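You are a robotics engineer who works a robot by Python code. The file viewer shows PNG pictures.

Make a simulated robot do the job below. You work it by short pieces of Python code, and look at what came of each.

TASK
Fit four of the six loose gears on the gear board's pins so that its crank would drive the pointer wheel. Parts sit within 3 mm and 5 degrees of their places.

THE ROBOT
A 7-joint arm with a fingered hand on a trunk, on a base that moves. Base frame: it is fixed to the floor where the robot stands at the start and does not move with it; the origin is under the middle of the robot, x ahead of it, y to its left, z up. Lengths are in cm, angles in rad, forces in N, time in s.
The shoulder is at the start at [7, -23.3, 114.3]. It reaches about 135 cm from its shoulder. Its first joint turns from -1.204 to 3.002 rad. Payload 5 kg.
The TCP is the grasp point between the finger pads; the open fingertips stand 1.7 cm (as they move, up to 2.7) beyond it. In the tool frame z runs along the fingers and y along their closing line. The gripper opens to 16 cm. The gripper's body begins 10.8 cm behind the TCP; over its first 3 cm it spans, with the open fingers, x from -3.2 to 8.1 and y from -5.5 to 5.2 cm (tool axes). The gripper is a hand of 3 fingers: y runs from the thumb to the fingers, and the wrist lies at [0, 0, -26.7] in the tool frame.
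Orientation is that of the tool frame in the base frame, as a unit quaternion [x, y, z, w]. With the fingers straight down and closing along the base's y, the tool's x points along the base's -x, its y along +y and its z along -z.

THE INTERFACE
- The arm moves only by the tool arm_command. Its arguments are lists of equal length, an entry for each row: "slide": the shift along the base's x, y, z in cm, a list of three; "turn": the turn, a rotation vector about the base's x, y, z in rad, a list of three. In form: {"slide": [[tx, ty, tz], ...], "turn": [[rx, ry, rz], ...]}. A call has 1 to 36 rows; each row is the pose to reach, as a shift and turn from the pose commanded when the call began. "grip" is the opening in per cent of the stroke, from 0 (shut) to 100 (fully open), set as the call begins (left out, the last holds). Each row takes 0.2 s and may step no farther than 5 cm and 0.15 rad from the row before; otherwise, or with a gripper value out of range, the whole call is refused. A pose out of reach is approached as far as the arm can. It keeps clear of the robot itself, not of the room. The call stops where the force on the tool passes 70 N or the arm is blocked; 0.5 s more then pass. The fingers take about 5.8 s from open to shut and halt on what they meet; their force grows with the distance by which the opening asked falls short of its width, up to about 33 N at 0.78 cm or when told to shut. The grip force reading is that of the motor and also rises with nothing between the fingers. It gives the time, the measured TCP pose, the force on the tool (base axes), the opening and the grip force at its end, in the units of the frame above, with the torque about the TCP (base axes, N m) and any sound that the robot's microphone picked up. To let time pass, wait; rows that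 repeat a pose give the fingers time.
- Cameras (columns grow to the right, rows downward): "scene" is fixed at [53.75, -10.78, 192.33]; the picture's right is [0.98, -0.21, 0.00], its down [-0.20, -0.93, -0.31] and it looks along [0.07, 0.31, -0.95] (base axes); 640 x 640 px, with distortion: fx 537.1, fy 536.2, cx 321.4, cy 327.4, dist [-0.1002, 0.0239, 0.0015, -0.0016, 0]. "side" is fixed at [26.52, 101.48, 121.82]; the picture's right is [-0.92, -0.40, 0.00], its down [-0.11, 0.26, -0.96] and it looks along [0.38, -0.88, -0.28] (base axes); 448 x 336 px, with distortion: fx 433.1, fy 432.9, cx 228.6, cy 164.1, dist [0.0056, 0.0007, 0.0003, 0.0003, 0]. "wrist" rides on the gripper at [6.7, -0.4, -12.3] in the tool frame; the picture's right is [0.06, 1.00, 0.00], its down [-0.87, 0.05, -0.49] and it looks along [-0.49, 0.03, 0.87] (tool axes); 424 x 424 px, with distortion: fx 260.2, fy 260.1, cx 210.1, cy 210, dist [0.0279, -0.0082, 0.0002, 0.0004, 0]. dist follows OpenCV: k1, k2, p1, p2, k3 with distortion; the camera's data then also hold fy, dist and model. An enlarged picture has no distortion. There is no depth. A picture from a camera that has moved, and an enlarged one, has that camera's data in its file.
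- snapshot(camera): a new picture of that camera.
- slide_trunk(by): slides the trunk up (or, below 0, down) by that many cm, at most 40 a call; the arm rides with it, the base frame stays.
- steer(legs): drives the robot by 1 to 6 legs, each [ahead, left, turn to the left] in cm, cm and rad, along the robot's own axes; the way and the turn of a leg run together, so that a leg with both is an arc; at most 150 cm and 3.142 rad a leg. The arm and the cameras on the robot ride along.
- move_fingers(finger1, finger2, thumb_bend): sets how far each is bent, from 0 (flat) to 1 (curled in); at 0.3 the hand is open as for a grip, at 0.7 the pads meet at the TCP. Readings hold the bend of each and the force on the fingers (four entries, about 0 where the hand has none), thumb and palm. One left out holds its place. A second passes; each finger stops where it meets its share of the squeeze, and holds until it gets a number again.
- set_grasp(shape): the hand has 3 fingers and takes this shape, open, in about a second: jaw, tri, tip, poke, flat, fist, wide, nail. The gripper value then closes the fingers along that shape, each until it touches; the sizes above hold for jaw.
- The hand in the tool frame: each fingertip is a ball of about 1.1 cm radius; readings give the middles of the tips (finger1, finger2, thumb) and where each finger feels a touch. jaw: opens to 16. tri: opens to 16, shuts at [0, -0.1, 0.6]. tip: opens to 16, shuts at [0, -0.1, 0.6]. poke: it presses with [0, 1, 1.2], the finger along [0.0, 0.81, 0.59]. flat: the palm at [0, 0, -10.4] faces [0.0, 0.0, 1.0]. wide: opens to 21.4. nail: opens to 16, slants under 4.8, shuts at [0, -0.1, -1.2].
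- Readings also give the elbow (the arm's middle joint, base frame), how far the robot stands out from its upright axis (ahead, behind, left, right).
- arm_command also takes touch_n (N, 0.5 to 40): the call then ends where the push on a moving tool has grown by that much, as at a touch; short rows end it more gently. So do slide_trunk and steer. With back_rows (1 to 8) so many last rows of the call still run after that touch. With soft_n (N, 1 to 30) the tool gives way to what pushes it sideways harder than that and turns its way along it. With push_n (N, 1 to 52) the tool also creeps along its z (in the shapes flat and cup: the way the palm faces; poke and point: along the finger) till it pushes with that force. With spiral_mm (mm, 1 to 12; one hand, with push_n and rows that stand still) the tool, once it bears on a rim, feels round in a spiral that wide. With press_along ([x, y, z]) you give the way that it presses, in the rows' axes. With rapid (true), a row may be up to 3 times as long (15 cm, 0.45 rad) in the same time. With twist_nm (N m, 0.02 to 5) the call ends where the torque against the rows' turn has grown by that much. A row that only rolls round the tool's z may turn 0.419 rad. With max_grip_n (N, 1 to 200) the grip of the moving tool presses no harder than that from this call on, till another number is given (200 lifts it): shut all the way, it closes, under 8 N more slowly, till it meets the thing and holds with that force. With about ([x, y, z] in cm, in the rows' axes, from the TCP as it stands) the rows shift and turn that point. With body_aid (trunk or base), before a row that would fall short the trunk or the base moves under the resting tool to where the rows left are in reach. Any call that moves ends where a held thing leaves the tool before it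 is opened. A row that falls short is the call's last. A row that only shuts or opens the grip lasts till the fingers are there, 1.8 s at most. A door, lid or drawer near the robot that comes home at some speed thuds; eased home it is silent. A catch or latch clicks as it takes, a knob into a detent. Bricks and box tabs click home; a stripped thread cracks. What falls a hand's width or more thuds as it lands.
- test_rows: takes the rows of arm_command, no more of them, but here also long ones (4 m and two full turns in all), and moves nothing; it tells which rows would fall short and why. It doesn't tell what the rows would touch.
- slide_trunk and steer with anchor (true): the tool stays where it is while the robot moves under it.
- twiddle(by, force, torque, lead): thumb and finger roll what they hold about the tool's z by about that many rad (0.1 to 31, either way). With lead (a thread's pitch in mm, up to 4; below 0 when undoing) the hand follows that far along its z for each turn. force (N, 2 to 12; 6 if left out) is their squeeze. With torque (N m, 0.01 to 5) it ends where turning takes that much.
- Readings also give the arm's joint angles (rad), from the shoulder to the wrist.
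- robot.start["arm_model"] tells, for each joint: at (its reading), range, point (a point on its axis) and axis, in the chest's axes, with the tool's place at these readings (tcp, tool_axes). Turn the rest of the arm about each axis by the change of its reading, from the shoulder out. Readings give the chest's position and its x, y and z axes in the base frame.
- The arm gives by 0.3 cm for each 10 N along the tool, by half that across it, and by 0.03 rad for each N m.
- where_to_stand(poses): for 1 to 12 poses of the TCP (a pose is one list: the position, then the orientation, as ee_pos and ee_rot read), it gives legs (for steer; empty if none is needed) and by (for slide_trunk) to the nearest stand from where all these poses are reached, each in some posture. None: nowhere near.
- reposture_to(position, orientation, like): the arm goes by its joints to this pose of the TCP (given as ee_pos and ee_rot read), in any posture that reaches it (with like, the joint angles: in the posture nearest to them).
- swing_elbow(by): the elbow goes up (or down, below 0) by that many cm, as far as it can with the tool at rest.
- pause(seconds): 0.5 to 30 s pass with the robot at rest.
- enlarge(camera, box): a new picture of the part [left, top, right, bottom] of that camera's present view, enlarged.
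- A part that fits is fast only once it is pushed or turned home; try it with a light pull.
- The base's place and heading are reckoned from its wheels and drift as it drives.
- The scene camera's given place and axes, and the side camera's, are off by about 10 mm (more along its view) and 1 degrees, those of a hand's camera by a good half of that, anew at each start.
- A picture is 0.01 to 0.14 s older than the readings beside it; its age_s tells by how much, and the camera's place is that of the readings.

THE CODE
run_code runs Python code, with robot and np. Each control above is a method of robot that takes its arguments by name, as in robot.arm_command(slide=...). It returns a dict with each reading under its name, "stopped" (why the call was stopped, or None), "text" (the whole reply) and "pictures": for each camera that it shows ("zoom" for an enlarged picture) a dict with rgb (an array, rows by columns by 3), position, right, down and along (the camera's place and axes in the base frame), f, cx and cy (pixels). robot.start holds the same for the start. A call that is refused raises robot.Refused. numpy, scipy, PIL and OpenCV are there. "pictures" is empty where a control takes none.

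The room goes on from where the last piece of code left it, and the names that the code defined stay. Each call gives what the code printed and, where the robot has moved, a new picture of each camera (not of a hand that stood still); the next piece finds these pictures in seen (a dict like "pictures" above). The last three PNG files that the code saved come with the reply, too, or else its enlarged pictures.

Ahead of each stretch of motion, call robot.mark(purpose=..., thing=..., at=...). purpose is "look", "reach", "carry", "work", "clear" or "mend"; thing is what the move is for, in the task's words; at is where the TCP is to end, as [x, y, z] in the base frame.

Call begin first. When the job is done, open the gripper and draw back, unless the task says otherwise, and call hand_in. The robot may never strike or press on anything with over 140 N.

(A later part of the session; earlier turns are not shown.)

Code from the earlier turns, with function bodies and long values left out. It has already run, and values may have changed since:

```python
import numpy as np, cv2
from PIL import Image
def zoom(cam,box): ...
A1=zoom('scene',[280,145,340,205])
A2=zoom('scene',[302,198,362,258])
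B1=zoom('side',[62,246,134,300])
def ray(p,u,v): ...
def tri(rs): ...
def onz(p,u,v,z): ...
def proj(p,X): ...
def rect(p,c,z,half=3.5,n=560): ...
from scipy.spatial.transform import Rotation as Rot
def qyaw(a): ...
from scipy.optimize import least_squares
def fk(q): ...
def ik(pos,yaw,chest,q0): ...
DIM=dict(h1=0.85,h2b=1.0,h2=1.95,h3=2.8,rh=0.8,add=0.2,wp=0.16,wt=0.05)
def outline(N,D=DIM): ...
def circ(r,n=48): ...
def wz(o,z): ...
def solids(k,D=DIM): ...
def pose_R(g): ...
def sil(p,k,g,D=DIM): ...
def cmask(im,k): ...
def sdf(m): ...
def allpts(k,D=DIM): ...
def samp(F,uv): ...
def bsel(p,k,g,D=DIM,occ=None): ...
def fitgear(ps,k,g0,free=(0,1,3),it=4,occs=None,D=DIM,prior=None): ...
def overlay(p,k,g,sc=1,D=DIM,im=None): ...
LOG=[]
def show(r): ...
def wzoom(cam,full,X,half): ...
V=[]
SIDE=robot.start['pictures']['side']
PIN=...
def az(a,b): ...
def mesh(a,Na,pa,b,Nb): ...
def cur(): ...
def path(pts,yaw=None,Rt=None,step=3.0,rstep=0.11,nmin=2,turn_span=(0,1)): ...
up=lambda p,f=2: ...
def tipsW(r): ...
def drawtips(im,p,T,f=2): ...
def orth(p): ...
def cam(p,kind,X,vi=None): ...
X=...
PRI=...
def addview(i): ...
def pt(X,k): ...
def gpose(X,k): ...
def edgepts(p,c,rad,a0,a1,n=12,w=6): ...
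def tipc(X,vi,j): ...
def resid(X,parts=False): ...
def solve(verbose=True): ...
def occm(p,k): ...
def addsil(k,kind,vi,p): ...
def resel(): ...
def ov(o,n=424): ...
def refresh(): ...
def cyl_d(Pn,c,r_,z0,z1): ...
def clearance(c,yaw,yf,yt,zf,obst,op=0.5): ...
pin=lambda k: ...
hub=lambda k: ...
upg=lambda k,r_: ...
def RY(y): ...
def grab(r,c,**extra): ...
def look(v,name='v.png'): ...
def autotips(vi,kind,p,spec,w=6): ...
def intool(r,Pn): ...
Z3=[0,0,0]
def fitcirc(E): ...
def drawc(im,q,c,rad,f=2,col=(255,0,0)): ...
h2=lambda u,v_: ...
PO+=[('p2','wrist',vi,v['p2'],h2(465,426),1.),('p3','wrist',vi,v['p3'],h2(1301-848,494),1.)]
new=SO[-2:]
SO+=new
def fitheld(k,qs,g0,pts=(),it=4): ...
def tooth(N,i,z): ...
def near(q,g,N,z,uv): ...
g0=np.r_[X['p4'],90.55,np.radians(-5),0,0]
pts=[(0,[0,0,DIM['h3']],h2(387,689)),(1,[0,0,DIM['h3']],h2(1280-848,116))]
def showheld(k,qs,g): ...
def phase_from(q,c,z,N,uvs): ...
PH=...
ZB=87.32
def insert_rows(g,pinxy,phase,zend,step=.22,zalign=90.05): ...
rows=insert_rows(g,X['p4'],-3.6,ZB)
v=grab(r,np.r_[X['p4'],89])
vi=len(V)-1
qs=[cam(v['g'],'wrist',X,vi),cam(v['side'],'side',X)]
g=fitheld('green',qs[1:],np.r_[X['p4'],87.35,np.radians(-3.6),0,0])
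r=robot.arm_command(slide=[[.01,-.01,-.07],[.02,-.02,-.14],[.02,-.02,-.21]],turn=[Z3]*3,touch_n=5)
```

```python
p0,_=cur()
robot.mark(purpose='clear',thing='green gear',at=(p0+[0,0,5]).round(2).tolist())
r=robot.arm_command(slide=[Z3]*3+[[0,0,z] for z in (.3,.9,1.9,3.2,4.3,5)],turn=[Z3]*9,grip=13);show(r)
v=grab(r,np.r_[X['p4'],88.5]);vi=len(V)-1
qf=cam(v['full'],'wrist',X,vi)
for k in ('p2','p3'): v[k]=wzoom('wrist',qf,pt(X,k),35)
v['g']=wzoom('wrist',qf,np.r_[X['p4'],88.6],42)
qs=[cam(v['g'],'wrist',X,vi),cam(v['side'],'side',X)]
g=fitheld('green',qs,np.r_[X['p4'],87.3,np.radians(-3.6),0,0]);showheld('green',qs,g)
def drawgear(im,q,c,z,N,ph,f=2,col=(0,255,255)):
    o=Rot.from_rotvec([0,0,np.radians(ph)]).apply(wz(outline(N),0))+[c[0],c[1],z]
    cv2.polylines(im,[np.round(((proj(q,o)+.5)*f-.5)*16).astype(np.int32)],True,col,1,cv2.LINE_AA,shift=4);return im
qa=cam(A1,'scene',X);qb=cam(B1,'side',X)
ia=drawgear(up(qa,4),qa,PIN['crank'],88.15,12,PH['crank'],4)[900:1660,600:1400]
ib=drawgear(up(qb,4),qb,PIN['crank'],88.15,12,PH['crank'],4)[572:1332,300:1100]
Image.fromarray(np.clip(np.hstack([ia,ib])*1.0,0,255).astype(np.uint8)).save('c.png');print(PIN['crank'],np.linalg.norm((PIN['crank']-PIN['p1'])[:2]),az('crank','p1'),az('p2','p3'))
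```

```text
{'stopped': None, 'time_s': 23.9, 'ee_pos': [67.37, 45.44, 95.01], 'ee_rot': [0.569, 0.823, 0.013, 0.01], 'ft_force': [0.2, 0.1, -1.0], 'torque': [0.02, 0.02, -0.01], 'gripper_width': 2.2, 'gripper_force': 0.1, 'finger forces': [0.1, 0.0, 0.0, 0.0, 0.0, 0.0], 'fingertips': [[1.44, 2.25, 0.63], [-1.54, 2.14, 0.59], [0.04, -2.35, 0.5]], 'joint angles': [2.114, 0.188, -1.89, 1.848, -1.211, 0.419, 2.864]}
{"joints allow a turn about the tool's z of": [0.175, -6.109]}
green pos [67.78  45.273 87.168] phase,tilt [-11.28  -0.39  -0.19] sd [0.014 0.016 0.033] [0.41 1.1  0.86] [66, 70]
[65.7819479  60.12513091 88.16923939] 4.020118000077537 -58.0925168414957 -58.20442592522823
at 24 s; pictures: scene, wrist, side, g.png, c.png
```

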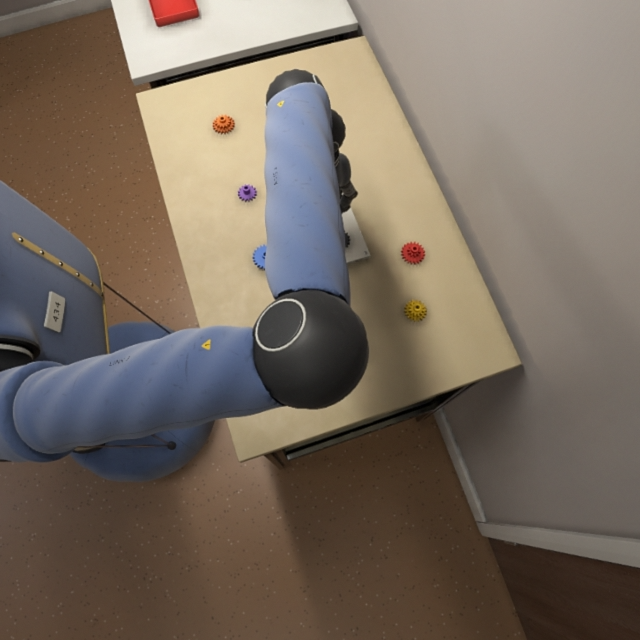

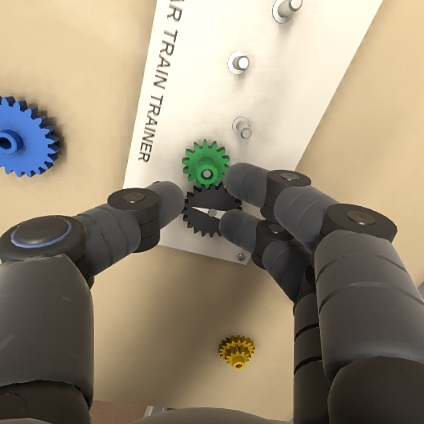

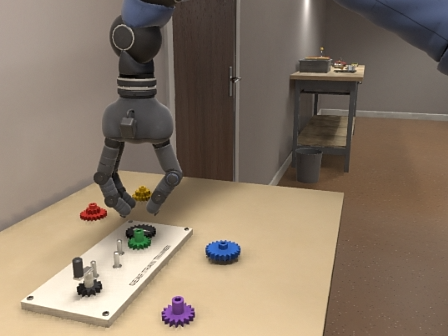

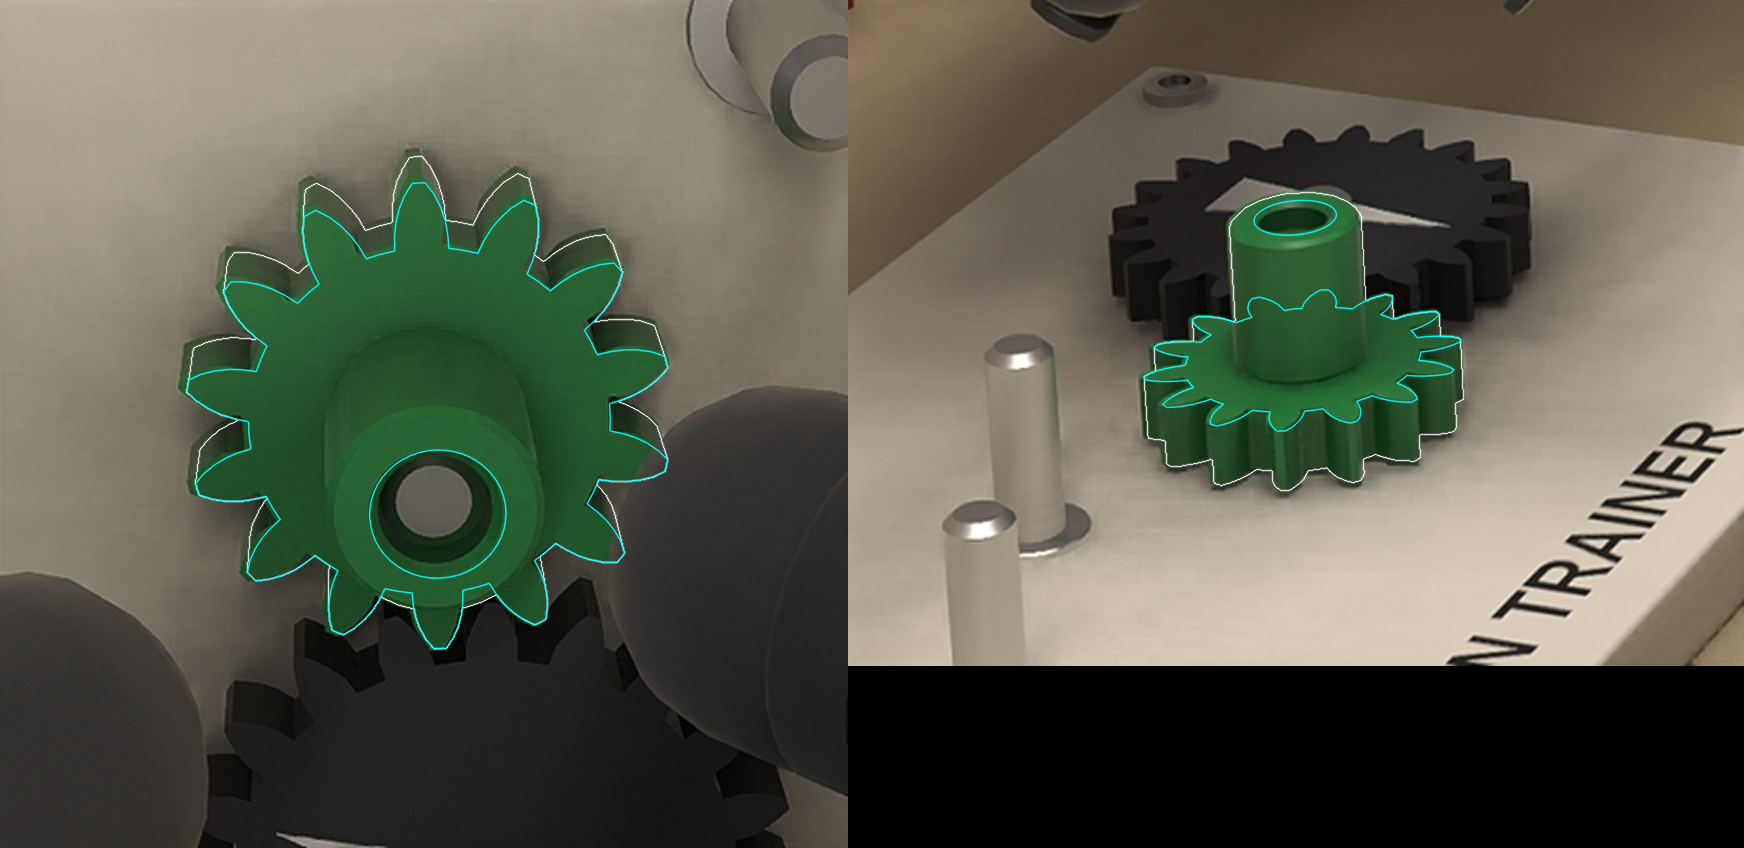

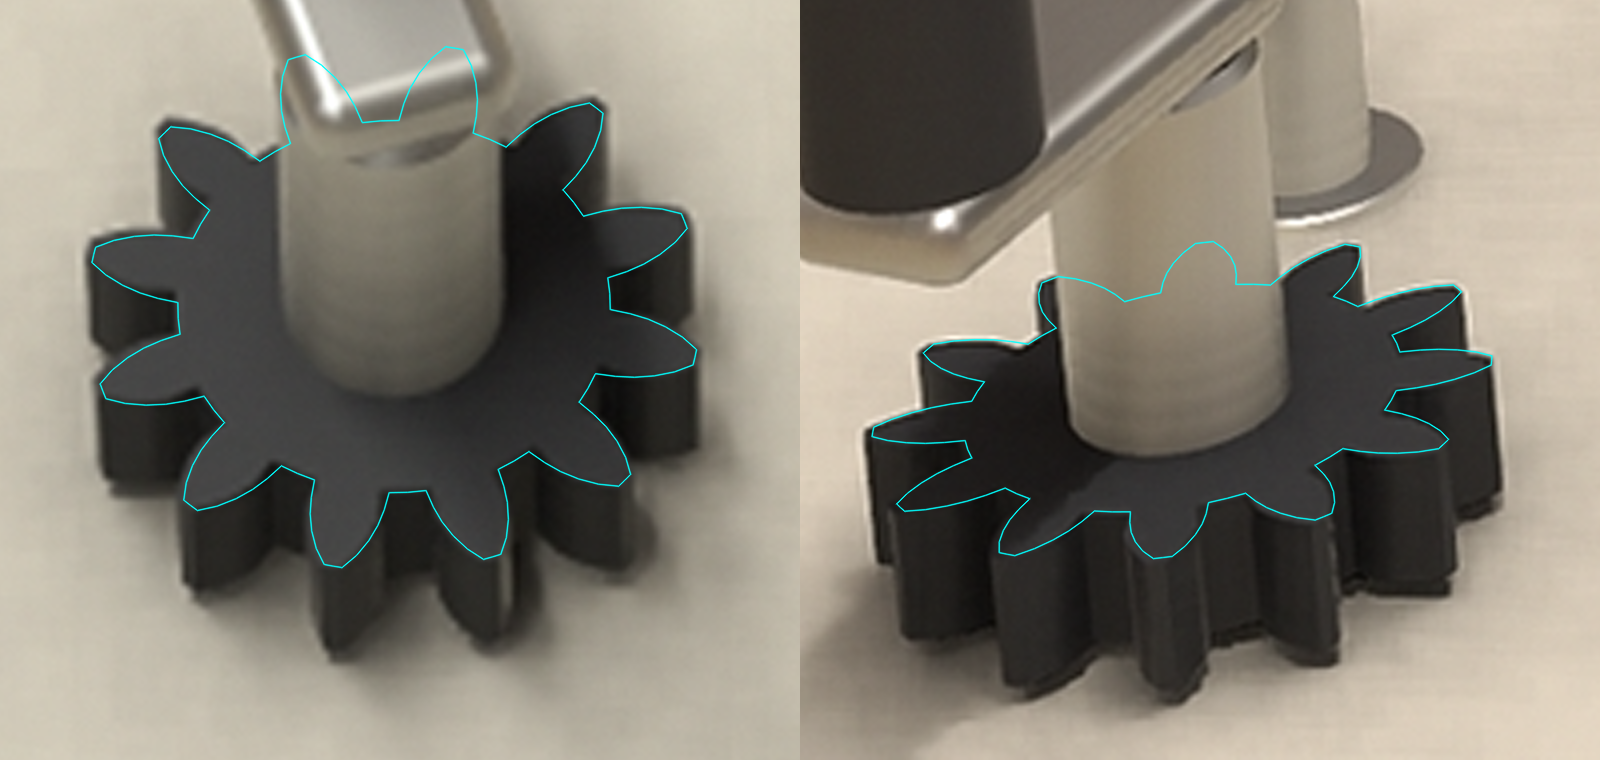

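```python
def findpin(q,k,toponly=False,rng=30):
    im=cv2.GaussianBlur(cv2.cvtColor(q['rgb'],cv2.COLOR_RGB2GRAY).astype(np.float32),(0,0),1.0);c=pt(X,k)
    a=proj(q,wz(circ(.255),0)+c);b=proj(q,wz(circ(.305),0)+c);a2=proj(q,wz(circ(.38),-.12)+c);b2=proj(q,wz(circ(.42),-.12)+c)
    def sc(d): 
        s_=np.sqrt(np.abs(samp(im,a+d)-samp(im,b+d))).sum()
        return s_ if toponly else s_+np.sqrt(np.abs(samp(im,a2+d)-samp(im,b2+d))).sum()
    best=max((np.array([i,j],float) for i in range(-rng,rng+1,2) for j in range(-rng,rng+1,2)),key=sc)
    a=proj(q,wz(circ(.27),0)+c);b=proj(q,wz(circ(.29),0)+c);a2=proj(q,wz(circ(.39),-.12)+c);b2=proj(q,wz(circ(.41),-.12)+c)
    best=max((best+[i,j] for i in np.arange(-3,3.1,.5) for j in np.arange(-3,3.1,.5)),key=sc)
    return proj(q,c)[0]+best,best
for k in ('p2','p3'):
    uv,d=findpin(cam(v[k],'wrist',X,vi),k);print(k,uv,d);PO.append((k,'wrist',vi,v[k],uv,1.))
PO.append(('p4','wrist',vi,v['g'],h2(434,501),1.))
v['blue']=zoom('wrist',[0,90,96,186]);v['yellow']=zoom('wrist',[202,317,272,387]);v['p1']=zoom('wrist',[253,0,323,70])
solve(False)
for k in ('blue','yellow'): addsil(k,'wrist',vi,v[k])
for _ in range(2): resel();solve(False)
refresh();print(X['n%d'%vi].round(3),X['c_wrist'].round(3),{k:X[k].round(2) for k in('p1','p2','p3','p4','yellow','red','blue','zt')})
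qs=[cam(v['g'],'wrist',X,vi),cam(v['side'],'side',X)]
g=fitheld('green',qs,g,[(0,[0,0,DIM['h3']],h2(437,512))])
PH['green']=np.degrees(g[3])
py=mesh('p4',14,PH['green'],'p3',18);pr=mesh('crank',12,PH['crank'],'p1',20)
for i in range(3): print('yellow',py+20*i,'blue',mesh('p3',12,py+20*i,'p2',22),'place yaw',(-44.3+py+20*i-30.7+90)%30-90)
for i in range(2): print('red',pr+18*i,'blue',mesh('p1',10,pr+18*i,'p2',22),'place yaw',(-58.5+pr+18*i-13.5+85)%36-85)
showheld('green',qs,g)
```

```text
p2 [214.0652481  234.86129585] [ 0. 24.]
p3 [214.03151464 232.79757228] [-0.5 19. ]
[-0.054  0.108  0.002  0.001 -0.     0.   ] [ 0.13  -0.058 -0.755  0.003  0.018 -0.007] {'p1': array([67.95, 56.66]), 'p2': array([66.7 , 52.85]), 'p3': array([68.93, 49.25]), 'p4': array([67.68, 45.45]), 'yellow': array([82.69, 22.85,  1.58]), 'red': array([85.76, 36.09,  1.49]), 'blue': array([53.81, 41.24,  1.55]), 'zt': array([85.89])}
green pos [67.685 45.447 87.306] phase,tilt [-11.39  -0.94  -0.24] sd [0.012 0.013 0.019] [0.33 0.43 0.39] [60, 70]
yellow 6.512522173387765 blue 12.750366398922491 place yaw -68.48747782661223
yellow 26.512522173387765 blue 1.8412754898315562 place yaw -78.48747782661223
yellow 46.512522173387765 blue 7.295820944377041 place yaw -88.48747782661223
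red 1.6588595844047802 blue 13.79407885963866 place yaw -70.34114041559522
red 19.65885958440478 blue 5.612260677820473 place yaw -52.34114041559522
at 24 s; pictures: g.png
```

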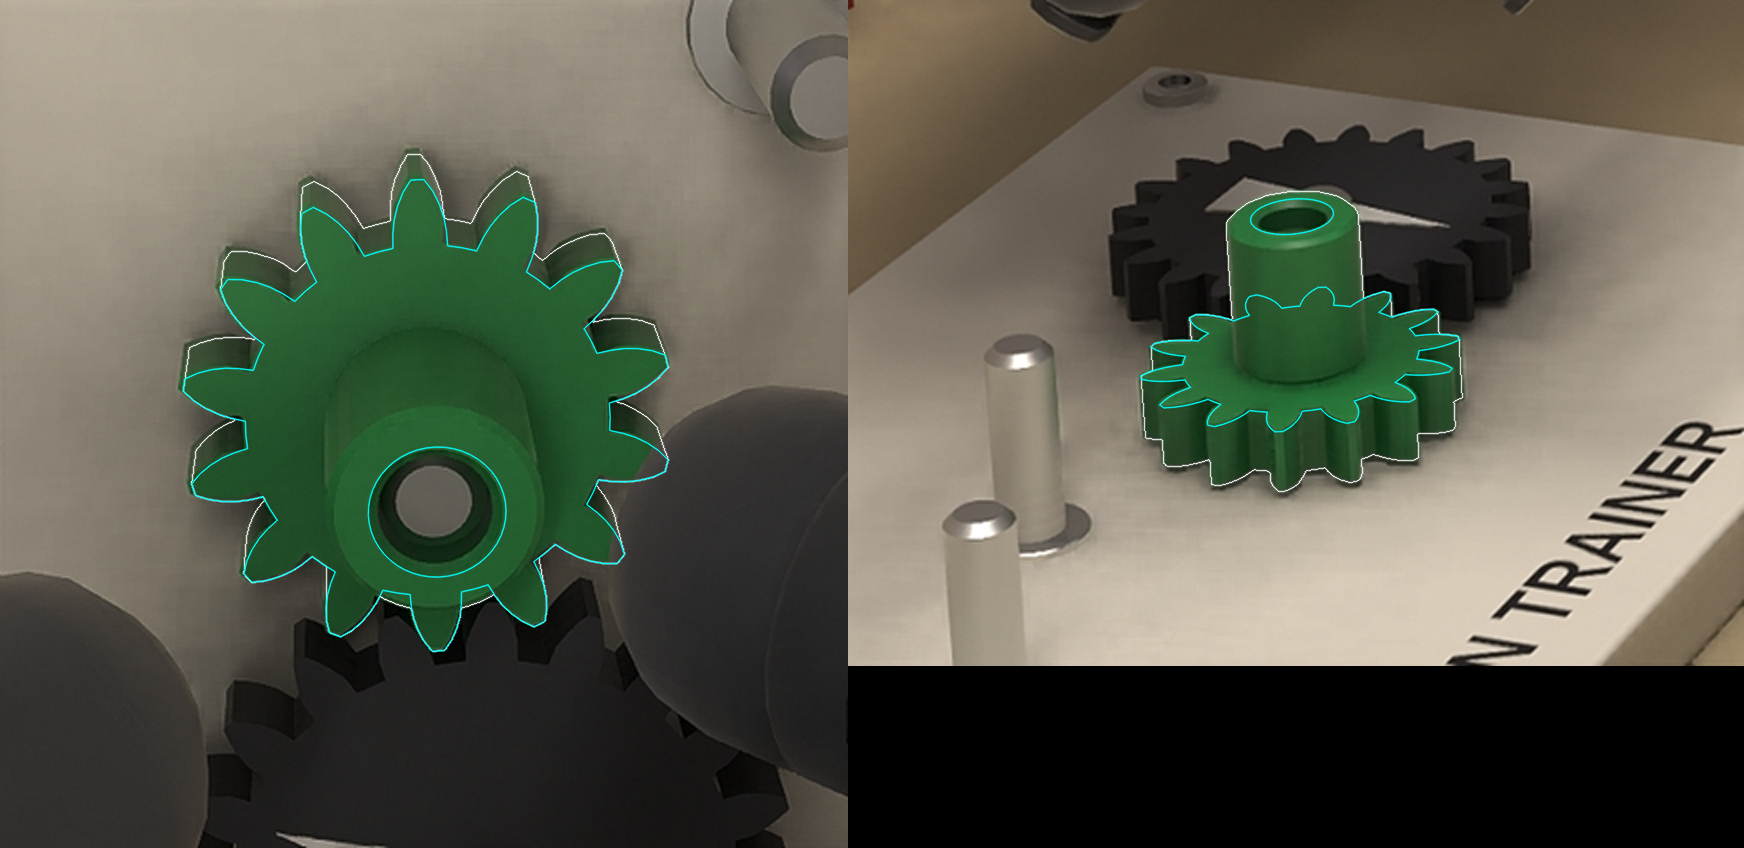

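```python
def addview(i): X['n%d'%i]=np.zeros(6);PRI['n%d'%i]=(np.zeros(6),np.array([.06]*3+[.0015]*3))
for k in PRI:
    if k[0]=='n': PRI[k]=(np.zeros(6),np.array([.06]*3+[.0015]*3))
Rt=RY(-44.3)*Rot.from_rotvec([np.radians(-2.3),0,0])
zt=X['zt'][0]
tgt=np.r_[X['yellow'][:2],zt+1.9]-Rt.apply([0,.26,.73]);print(tgt)
robot.mark(purpose='reach',thing='yellow gear',at=tgt.round(2).tolist())
r=robot.arm_command(**path([tgt+[0,0,7],tgt+[0,0,3]],Rt=Rt,step=3.2,turn_span=(0,.85)),grip=25);show(r)
def measure_loose(r,k,half=50):
    v=grab(r,pt(X,k));vi=len(V)-1
    v[k]=wzoom('wrist',cam(v['full'],'wrist',X,vi),pt(X,k)-[0,0,1.5],half);addsil(k,'wrist',vi,v[k])
    for _ in range(3): resel();solve(False)
    refresh();print('noise',X['n%d'%vi].round(3),k,X[k].round(3),'zt',X['zt'],'err',SO[-1]['err'])
    showheld(k,[cam(v[k],'wrist',X,vi),cam(v['side'],'side',X)],gpose(X,k));return v,vi
v,vi=measure_loose(r,'yellow')
for vv in V:
    R=Rot.from_quat(vv['r']['ee_rot']);p=vv['full'];print(R.inv().apply(p['position']-vv['r']['ee_pos']).round(3))
```

```text
[82.4881022  22.63819666 88.50586145]
{'stopped': None, 'time_s': 27.0, 'ee_pos': [82.43, 22.5, 91.45], 'ee_rot': [0.375, 0.927, 0.02, 0.007], 'ft_force': [0.5, 0.0, 0.4], 'torque': [0.04, 0.02, 0.02], 'gripper_width': 3.96, 'gripper_force': 0.1, 'finger forces': [0.0, 0.1, 0.0, 0.0, 0.1, 0.0], 'fingertips': [[1.48, 3.03, 0.65], [-1.51, 3.1, 0.65], [-0.04, -3.23, 0.52]], 'joint angles': [2.117, 0.431, -2.15, 1.674, -1.147, 0.438, 1.969]}
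{"joints allow a turn about the tool's z of": [1.047, -5.061]}
noise [-0.056 -0.049 -0.025 -0.     0.001 -0.   ] yellow [82.694 22.866  1.584] zt [85.89047693] err 0.75
[  6.664  -0.409 -12.328]
[  6.646  -0.482 -12.333]
[  6.639  -0.43  -12.228]
[  6.634  -0.443 -12.228]
[  6.809  -0.507 -12.141]
[  6.67   -0.332 -12.289]
[  6.429  -0.488 -12.273]
[  6.729  -0.299 -12.37 ]
at 27 s; pictures: scene, wrist, side, g.png
```

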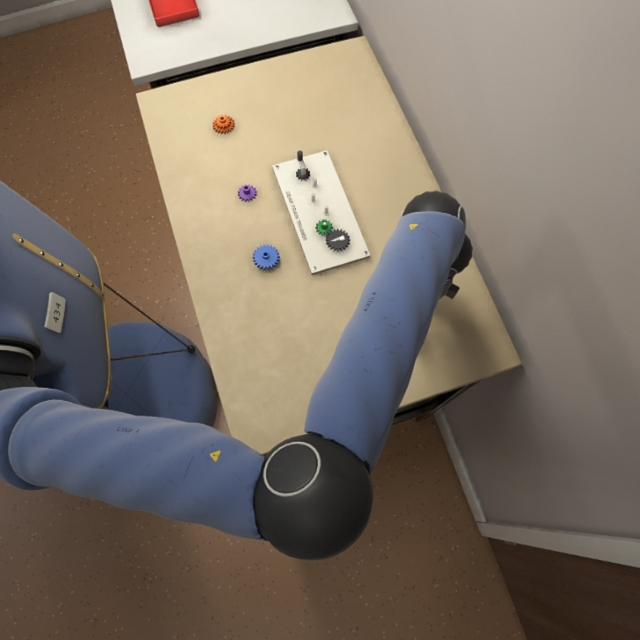

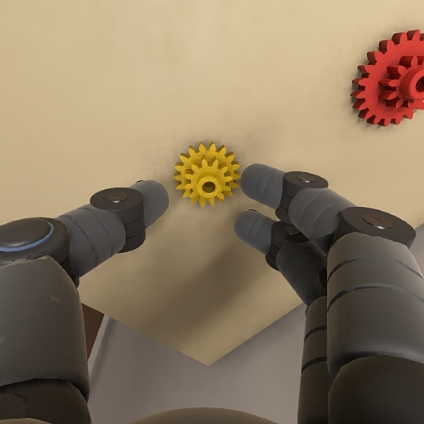

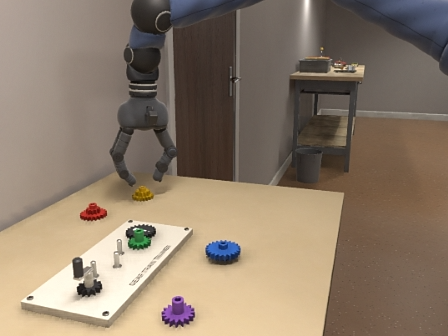

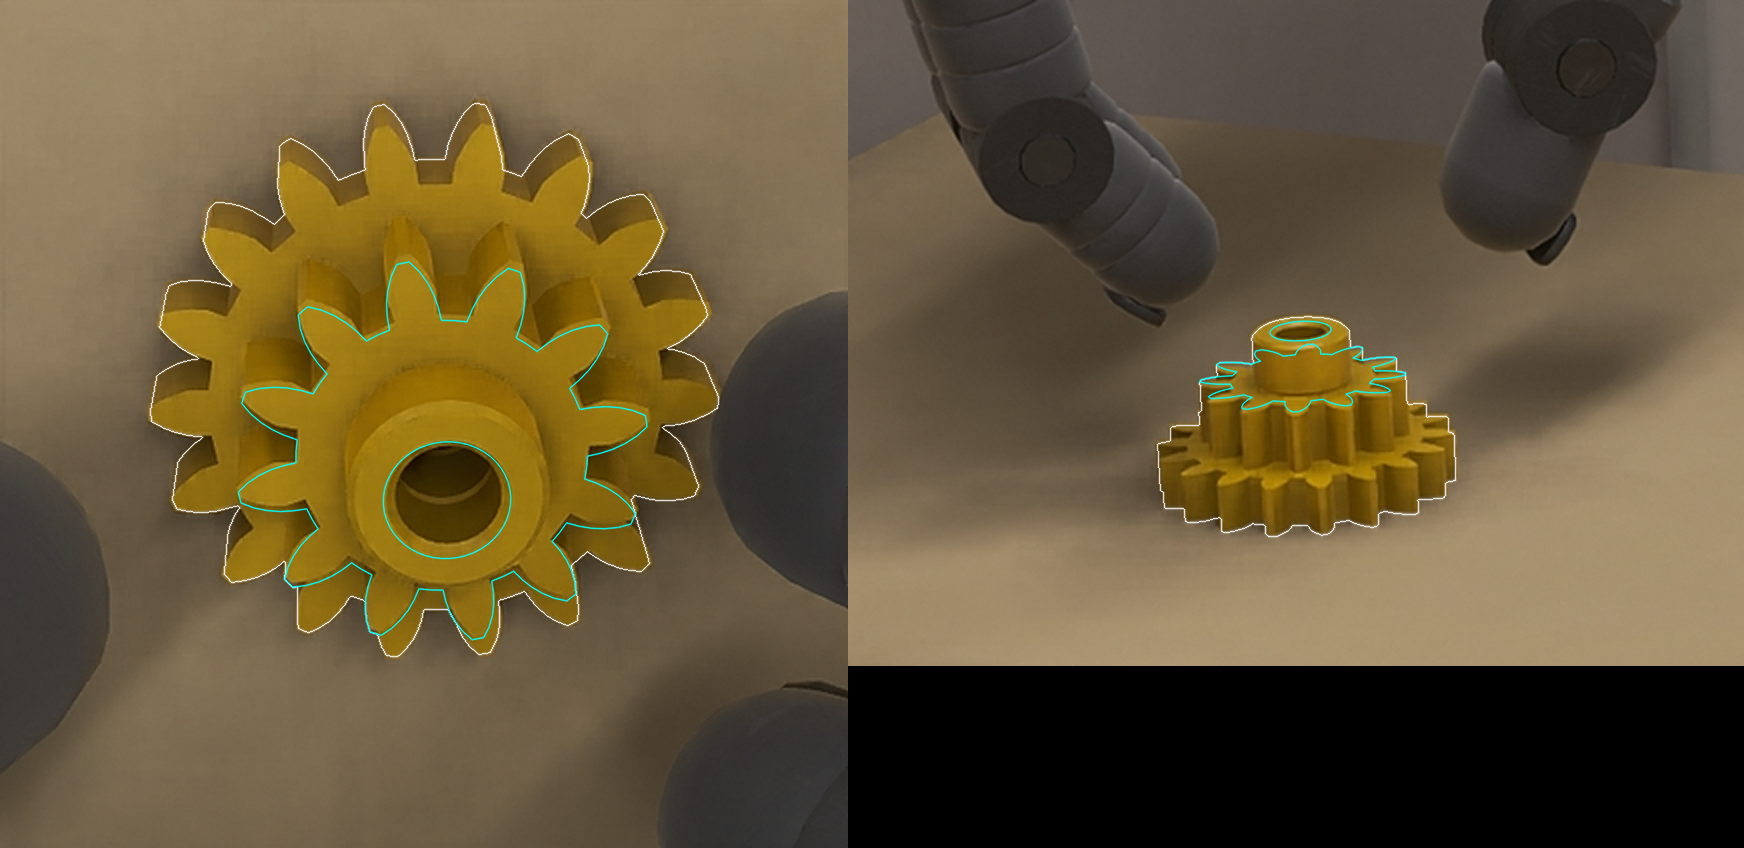

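```python
def campose(vi):
    q=cam(V[vi]['full'],'wrist',X,vi);return q['position'],Rot.from_matrix(np.array([q['right'],q['down'],q['along']]).T)
def mount():
    Rs=[];ts=[]
    for i,vv in enumerate(V):
        c,Rc=campose(i);Rs.append((Rc.inv()*Rot.from_quat(vv['r']['ee_rot'])).as_quat());ts.append(Rc.inv().apply(np.array(vv['r']['ee_pos'])-c))
    return np.mean(ts,0),Rot.from_quat(Rs).mean()
def toolpose(vi):
    t,Rm=mount();c,Rc=campose(vi);return c+Rc.apply(t),Rc*Rm
def cur():
    r=LOG[-1]
    if V[-1]['r'] is r and np.any(X['n%d'%(len(V)-1)]!=0): return toolpose(len(V)-1)
    return np.array(r['ee_pos']),Rot.from_quat(r['ee_rot'])
v['red']=zoom('wrist',[314,22,424,132]);addsil('red','wrist',vi,v['red'])
autotips(vi,'side',v['side'],{0:(-20,75),2:(90,190)},w=5)
autotips(vi,'wrist',v['tips'],{0:(130,270),1:(130,250),2:(-85,40)},w=9)
for _ in range(2): resel();solve(False)
for i in range(len(V)): print(i,(toolpose(i)[0]-V[i]['r']['ee_pos']).round(2))
zt=X['zt'][0]
tgt=np.r_[X['yellow'][:2],zt+1.9]-Rt.apply([0,.26,.73]);print(tgt,cur()[0],zt)
r=robot.arm_command(**path([tgt+[0,0,1.2],tgt],Rt=Rt,step=.55,turn_span=(0,.6)),touch_n=4);show(r)
v,vi=measure_loose(r,'yellow',58)
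p_,R_=cur();print(p_,R_.inv().apply(np.r_[X['yellow'][:2],zt+1.9]-p_))
```

```text
0 [-0.02 -0.    0.05]
1 [ 0.02 -0.03 -0.  ]
2 [ 0.   -0.03 -0.02]
3 [-0.   -0.04 -0.04]
4 [-0.01  0.03 -0.06]
5 [0.08 0.06 0.01]
6 [-0.03 -0.1  -0.  ]
7 [-0.06  0.07  0.07]
[82.52946375 22.60108809 88.47205967] [82.36612151 22.56859622 91.51983506] 85.85308202911179
{'stopped': None, 'time_s': 28.9, 'ee_pos': [82.49, 22.62, 88.51], 'ee_rot': [0.376, 0.927, 0.017, 0.01], 'ft_force': [-0.1, -1.3, -0.5], 'torque': [-0.02, 0.03, 0.0], 'gripper_width': 3.96, 'gripper_force': 0.1, 'finger forces': [0.0, 0.0, 0.0, 0.0, 0.0, 0.0], 'fingertips': [[1.48, 3.03, 0.65], [-1.51, 3.1, 0.65], [-0.04, -3.23, 0.52]], 'joint angles': [2.086, 0.424, -2.168, 1.677, -1.121, 0.398, 1.981]}
{"joints allow a turn about the tool's z of": [1.047, -5.061]}
noise [-0.046  0.043 -0.049  0.     0.001  0.   ] yellow [82.736 22.801  1.582] zt [85.85235219] err 0.8
[82.53710082 22.57989972 88.3753121 ] [0.01400948 0.27196695 0.63352565]
at 29 s; pictures: scene, wrist, side, g.png
```

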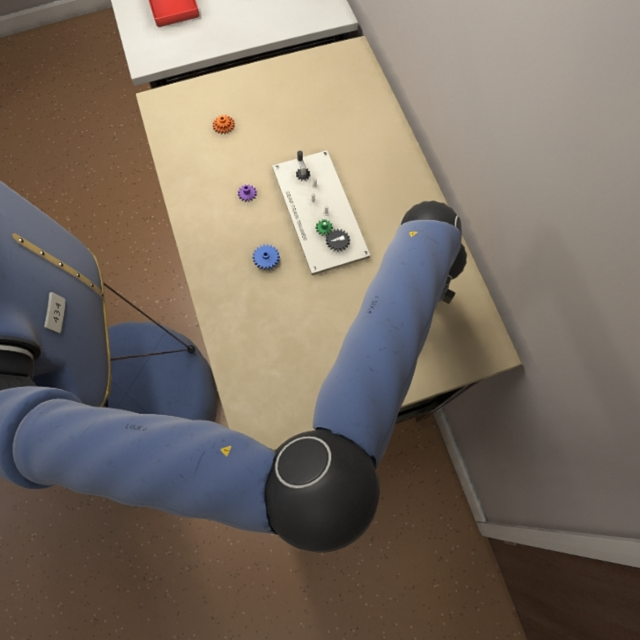

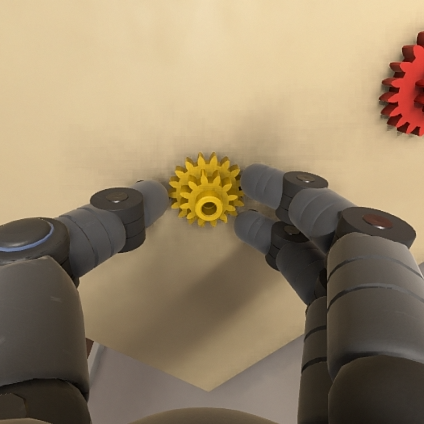

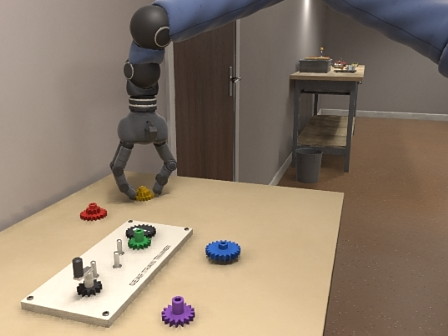

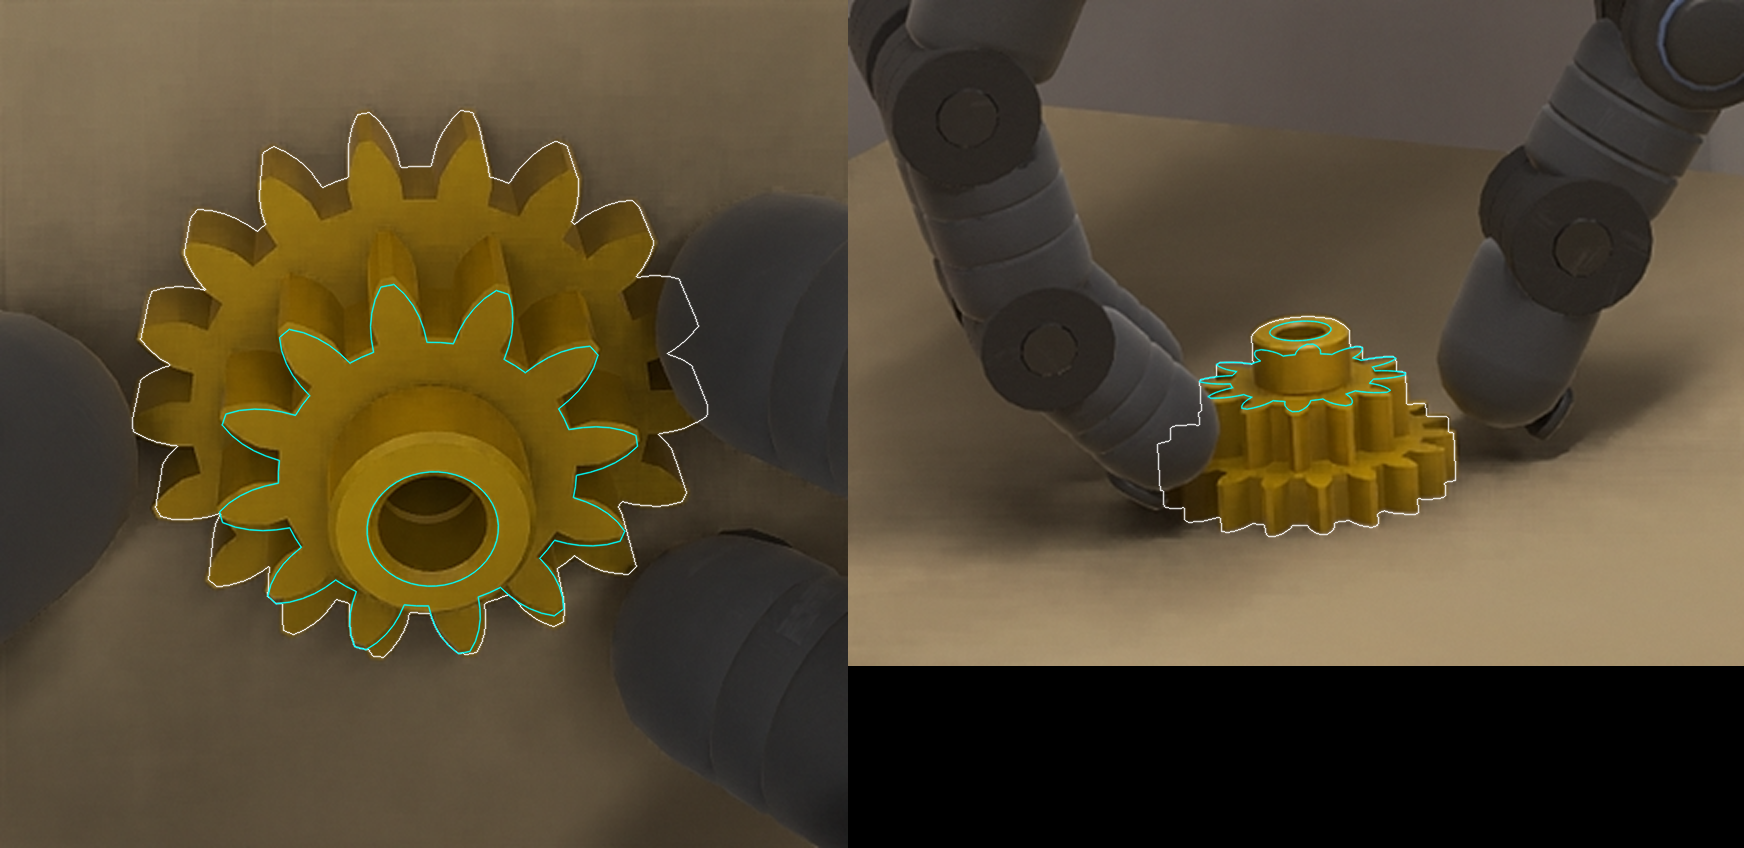

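```python
def height_at(q,uv,xy):
    o,d=ray(q,*uv);t=((np.array(xy)-o[:2])@d[:2])/(d[:2]@d[:2]);Pn=o+t*d;return Pn[2],np.linalg.norm(Pn[:2]-xy)
sz=wzoom('side',cam(SIDE,'side',X),np.r_[X['yellow'][:2],zt+1.6],22);q=cam(sz,'side',X)
im=up(q,4)
for j in range(3):
    c,rad=tipc(X,vi,j);uv=(proj(q,c)[0]+.5)*4-.5;cv2.circle(im,tuple(np.round(uv).astype(int).tolist()),int(4*rad*q['f']/((c-q['position'])@q['along'])),(255,255,0),1,cv2.LINE_AA);print(j,c[2]-zt)
Image.fromarray(np.clip(im*1.5,0,255).astype(np.uint8)).save('s.png')
p7,R7=toolpose(vi-1)
for xx in (1.5,2.05): print('nail in tool z',xx,p7[2]-height_at(cam(V[vi-1]['side'],'side',X),h2(1160-848,325),(p7+R7.apply([xx,3,1.9]))[:2])[0]+3*.04)
```

```text
0 2.0271073117419007
1 2.0470861149312043
2 1.9410869889111666
nail in tool z 1.5 2.153527766490792
nail in tool z 2.05 1.970390372814303
at 29 s; pictures: s.png
```

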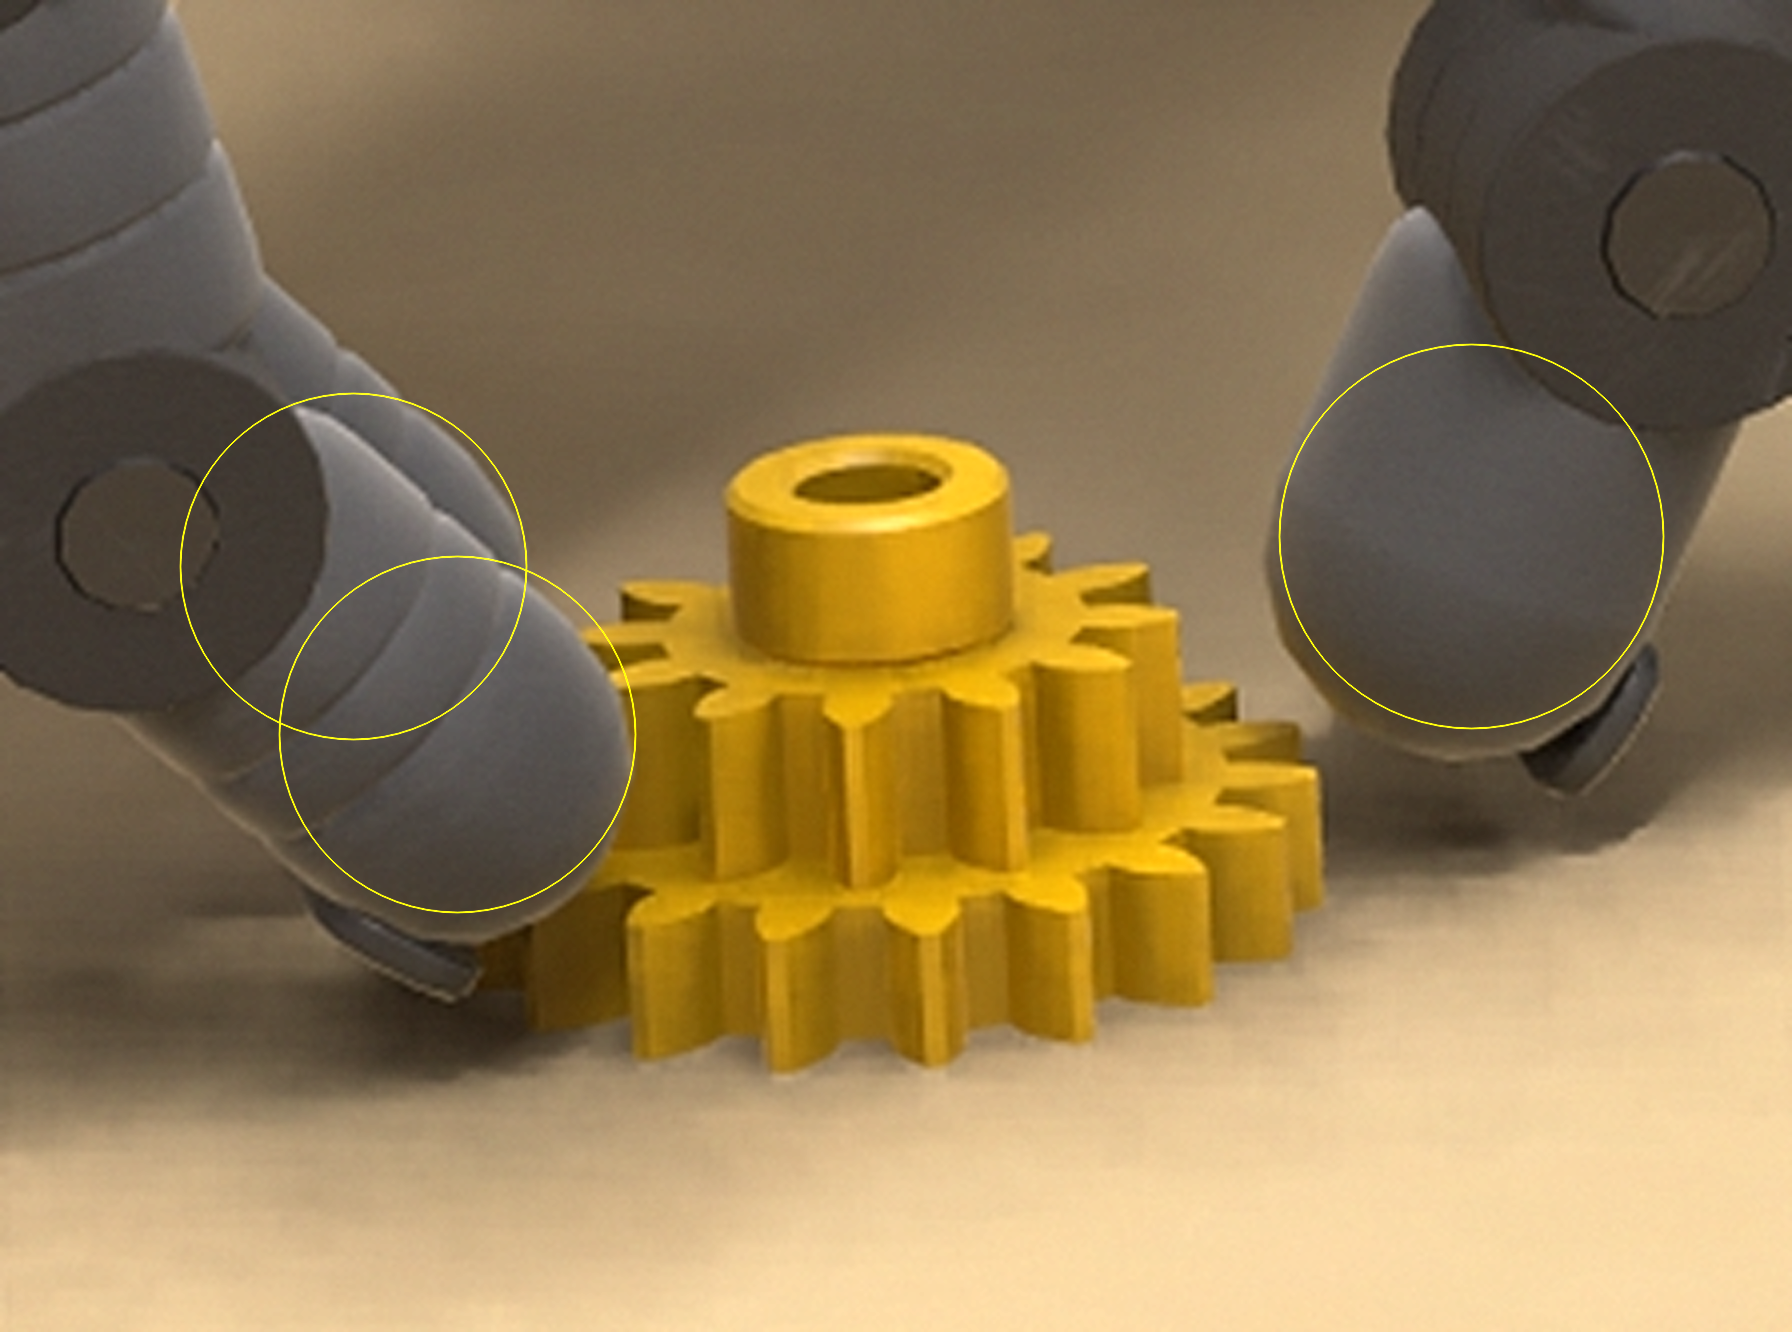

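```python
r=robot.arm_command(slide=[[0,0,.16]],turn=[Z3]);show(r)
r=robot.arm_command(slide=[Z3],turn=[Z3],grip=0,max_grip_n=10);show(r)
v=grab(r,pt(X,'yellow'));vi=len(V)-1;v['g']=zoom('wrist',[149,132,265,248]);v['red']=zoom('wrist',[314,26,424,136]);addsil('red','wrist',vi,v['red'])
for _ in range(2): resel();solve(False)
qs=[cam(v['g'],'wrist',X,vi),cam(v['side'],'side',X)]
g=fitheld('yellow',qs,gpose(X,'yellow'));showheld('yellow',qs,g)
```

```text
{'stopped': None, 'time_s': 29.5, 'ee_pos': [82.59, 22.46, 88.52], 'ee_rot': [0.376, 0.927, 0.017, 0.01], 'ft_force': [0.8, 0.3, 0.5], 'torque': [0.0, -0.03, -0.01], 'gripper_width': 3.96, 'gripper_force': 0.0, 'finger forces': [0.0, 0.0, 0.0, 0.0, 0.0, 0.0], 'fingertips': [[1.48, 3.03, 0.65], [-1.51, 3.1, 0.65], [-0.04, -3.23, 0.52]], 'joint angles': [2.087, 0.424, -2.166, 1.677, -1.122, 0.4, 1.981]}
{"joints allow a turn about the tool's z of": [1.047, -5.061]}
{'stopped': None, 'time_s': 31.0, 'ee_pos': [82.58, 22.45, 88.67], 'ee_rot': [0.376, 0.927, 0.017, 0.01], 'ft_force': [-0.5, -0.6, 0.6], 'torque': [0.0, -0.03, -0.02], 'gripper_width': 2.35, 'gripper_force': 10.1, 'finger forces': [4.2, 3.8, 0.0, 0.0, 8.3, 0.0], 'fingertips': [[1.43, 2.26, 0.54], [-1.47, 2.19, 0.62], [0.0, -2.3, 0.39]], 'joint angles': [2.087, 0.426, -2.166, 1.679, -1.124, 0.398, 1.981]}
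{'mean force': [0.25, 0.14, 0.33], 'touch': [[1.31, 1.43, 0.9], [-1.05, 1.49, 0.95], [0.05, -1.41, 0.78]], "joints allow a turn about the tool's z of": [1.047, -5.061]}
yellow pos [82.574 22.782 85.91 ] phase,tilt [93.    0.14 -0.14] sd [0.014 0.015 0.024] [0.33 0.71 0.67] [152, 176]
at 31 s; pictures: scene, wrist, side, g.png
```

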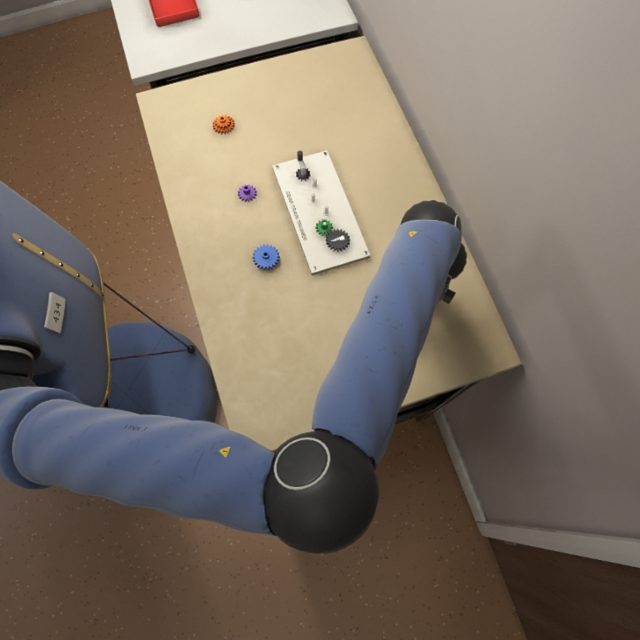

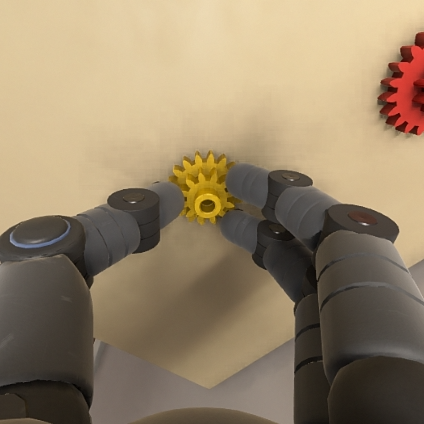

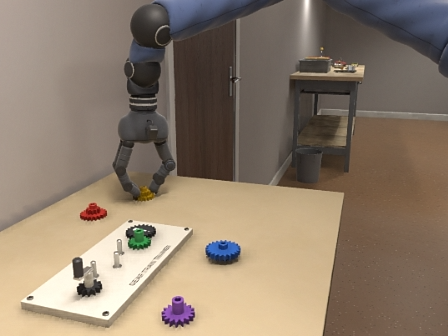

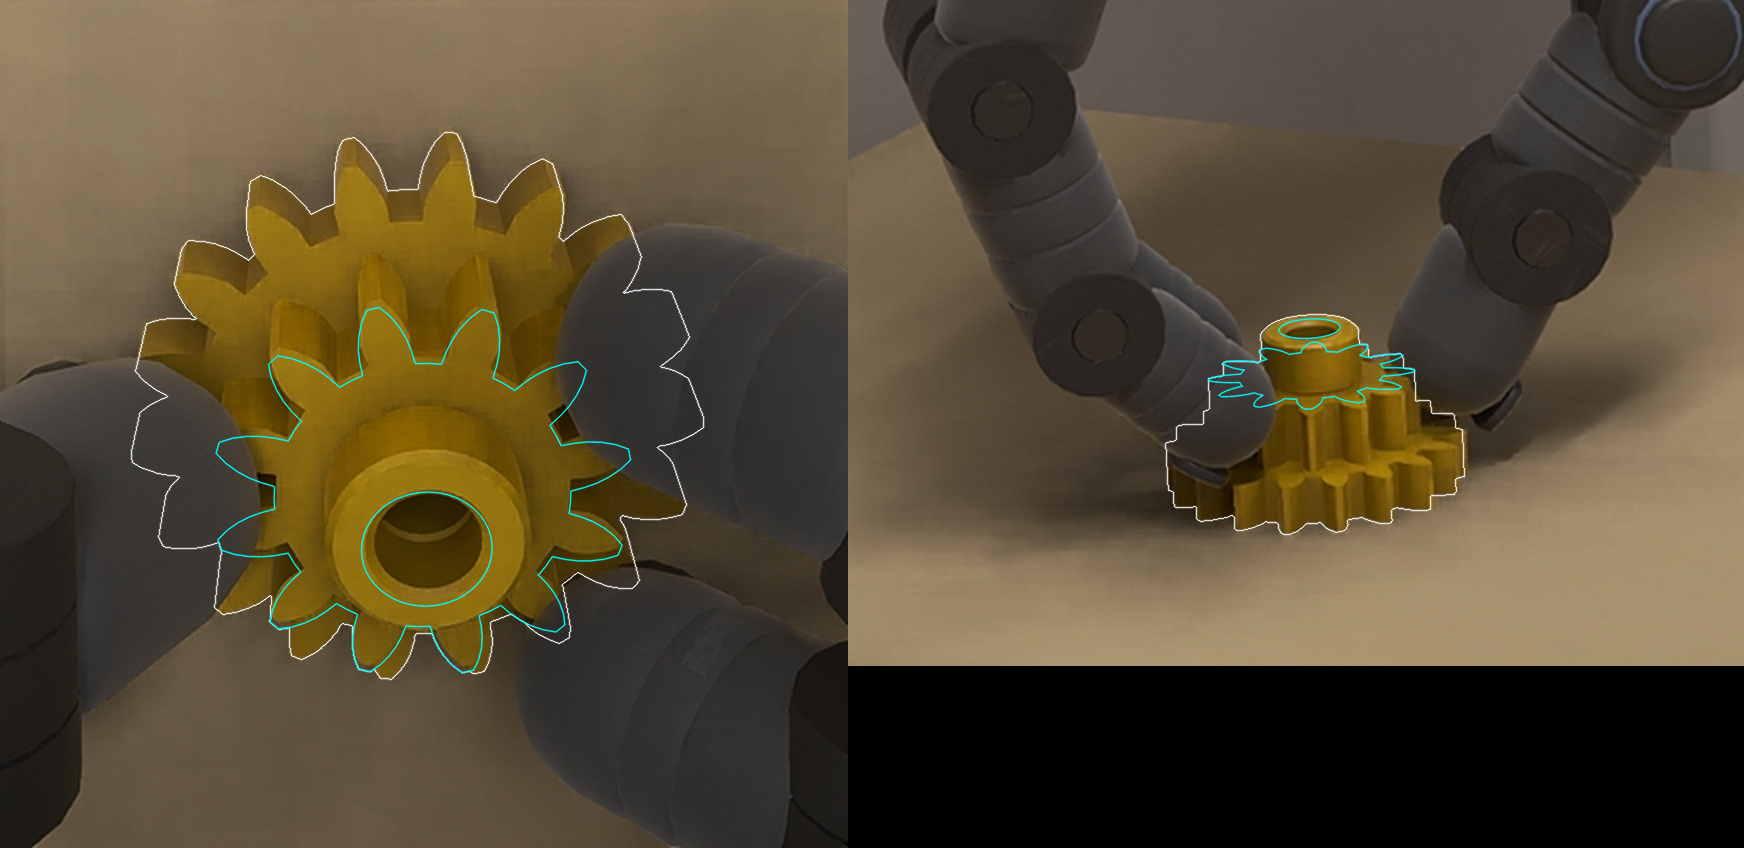

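```python
p_,R_=cur();rel0=R_.inv().apply(g[:3]-p_);print(rel0)
robot.mark(purpose='carry',thing='yellow gear',at=[68.7,49.2,90.0])
r=robot.arm_command(slide=[[0,0,.3],[0,0,.8],[0,0,1.4]],turn=[Z3]*3);show(r)
v=grab(r,pt(X,'yellow'));vi=len(V)-1;v['g']=zoom('wrist',[149,132,265,248])
Image.fromarray(np.hstack([up(V[vi-1]['g']),up(v['g'])])).save('g.png')
```

```text
[0.11352918 0.10505985 2.6715163 ]
{'stopped': None, 'time_s': 32.1, 'ee_pos': [82.61, 22.62, 90.08], 'ee_rot': [0.374, 0.927, 0.017, 0.01], 'ft_force': [0.3, -0.1, -0.7], 'torque': [-0.01, -0.03, 0.01], 'gripper_width': 1.88, 'gripper_force': 8.8, 'finger forces': [0.0, 0.1, 0.1, 0.0, 0.1, 0.0], 'fingertips': [[1.44, 1.69, 0.51], [-1.44, 1.55, 0.46], [-0.01, -1.71, 0.3]], 'joint angles': [2.101, 0.426, -2.157, 1.674, -1.138, 0.414, 1.974]}
{"joints allow a turn about the tool's z of": [1.047, -5.061]}
at 33 s; pictures: scene, wrist, side, g.png
```

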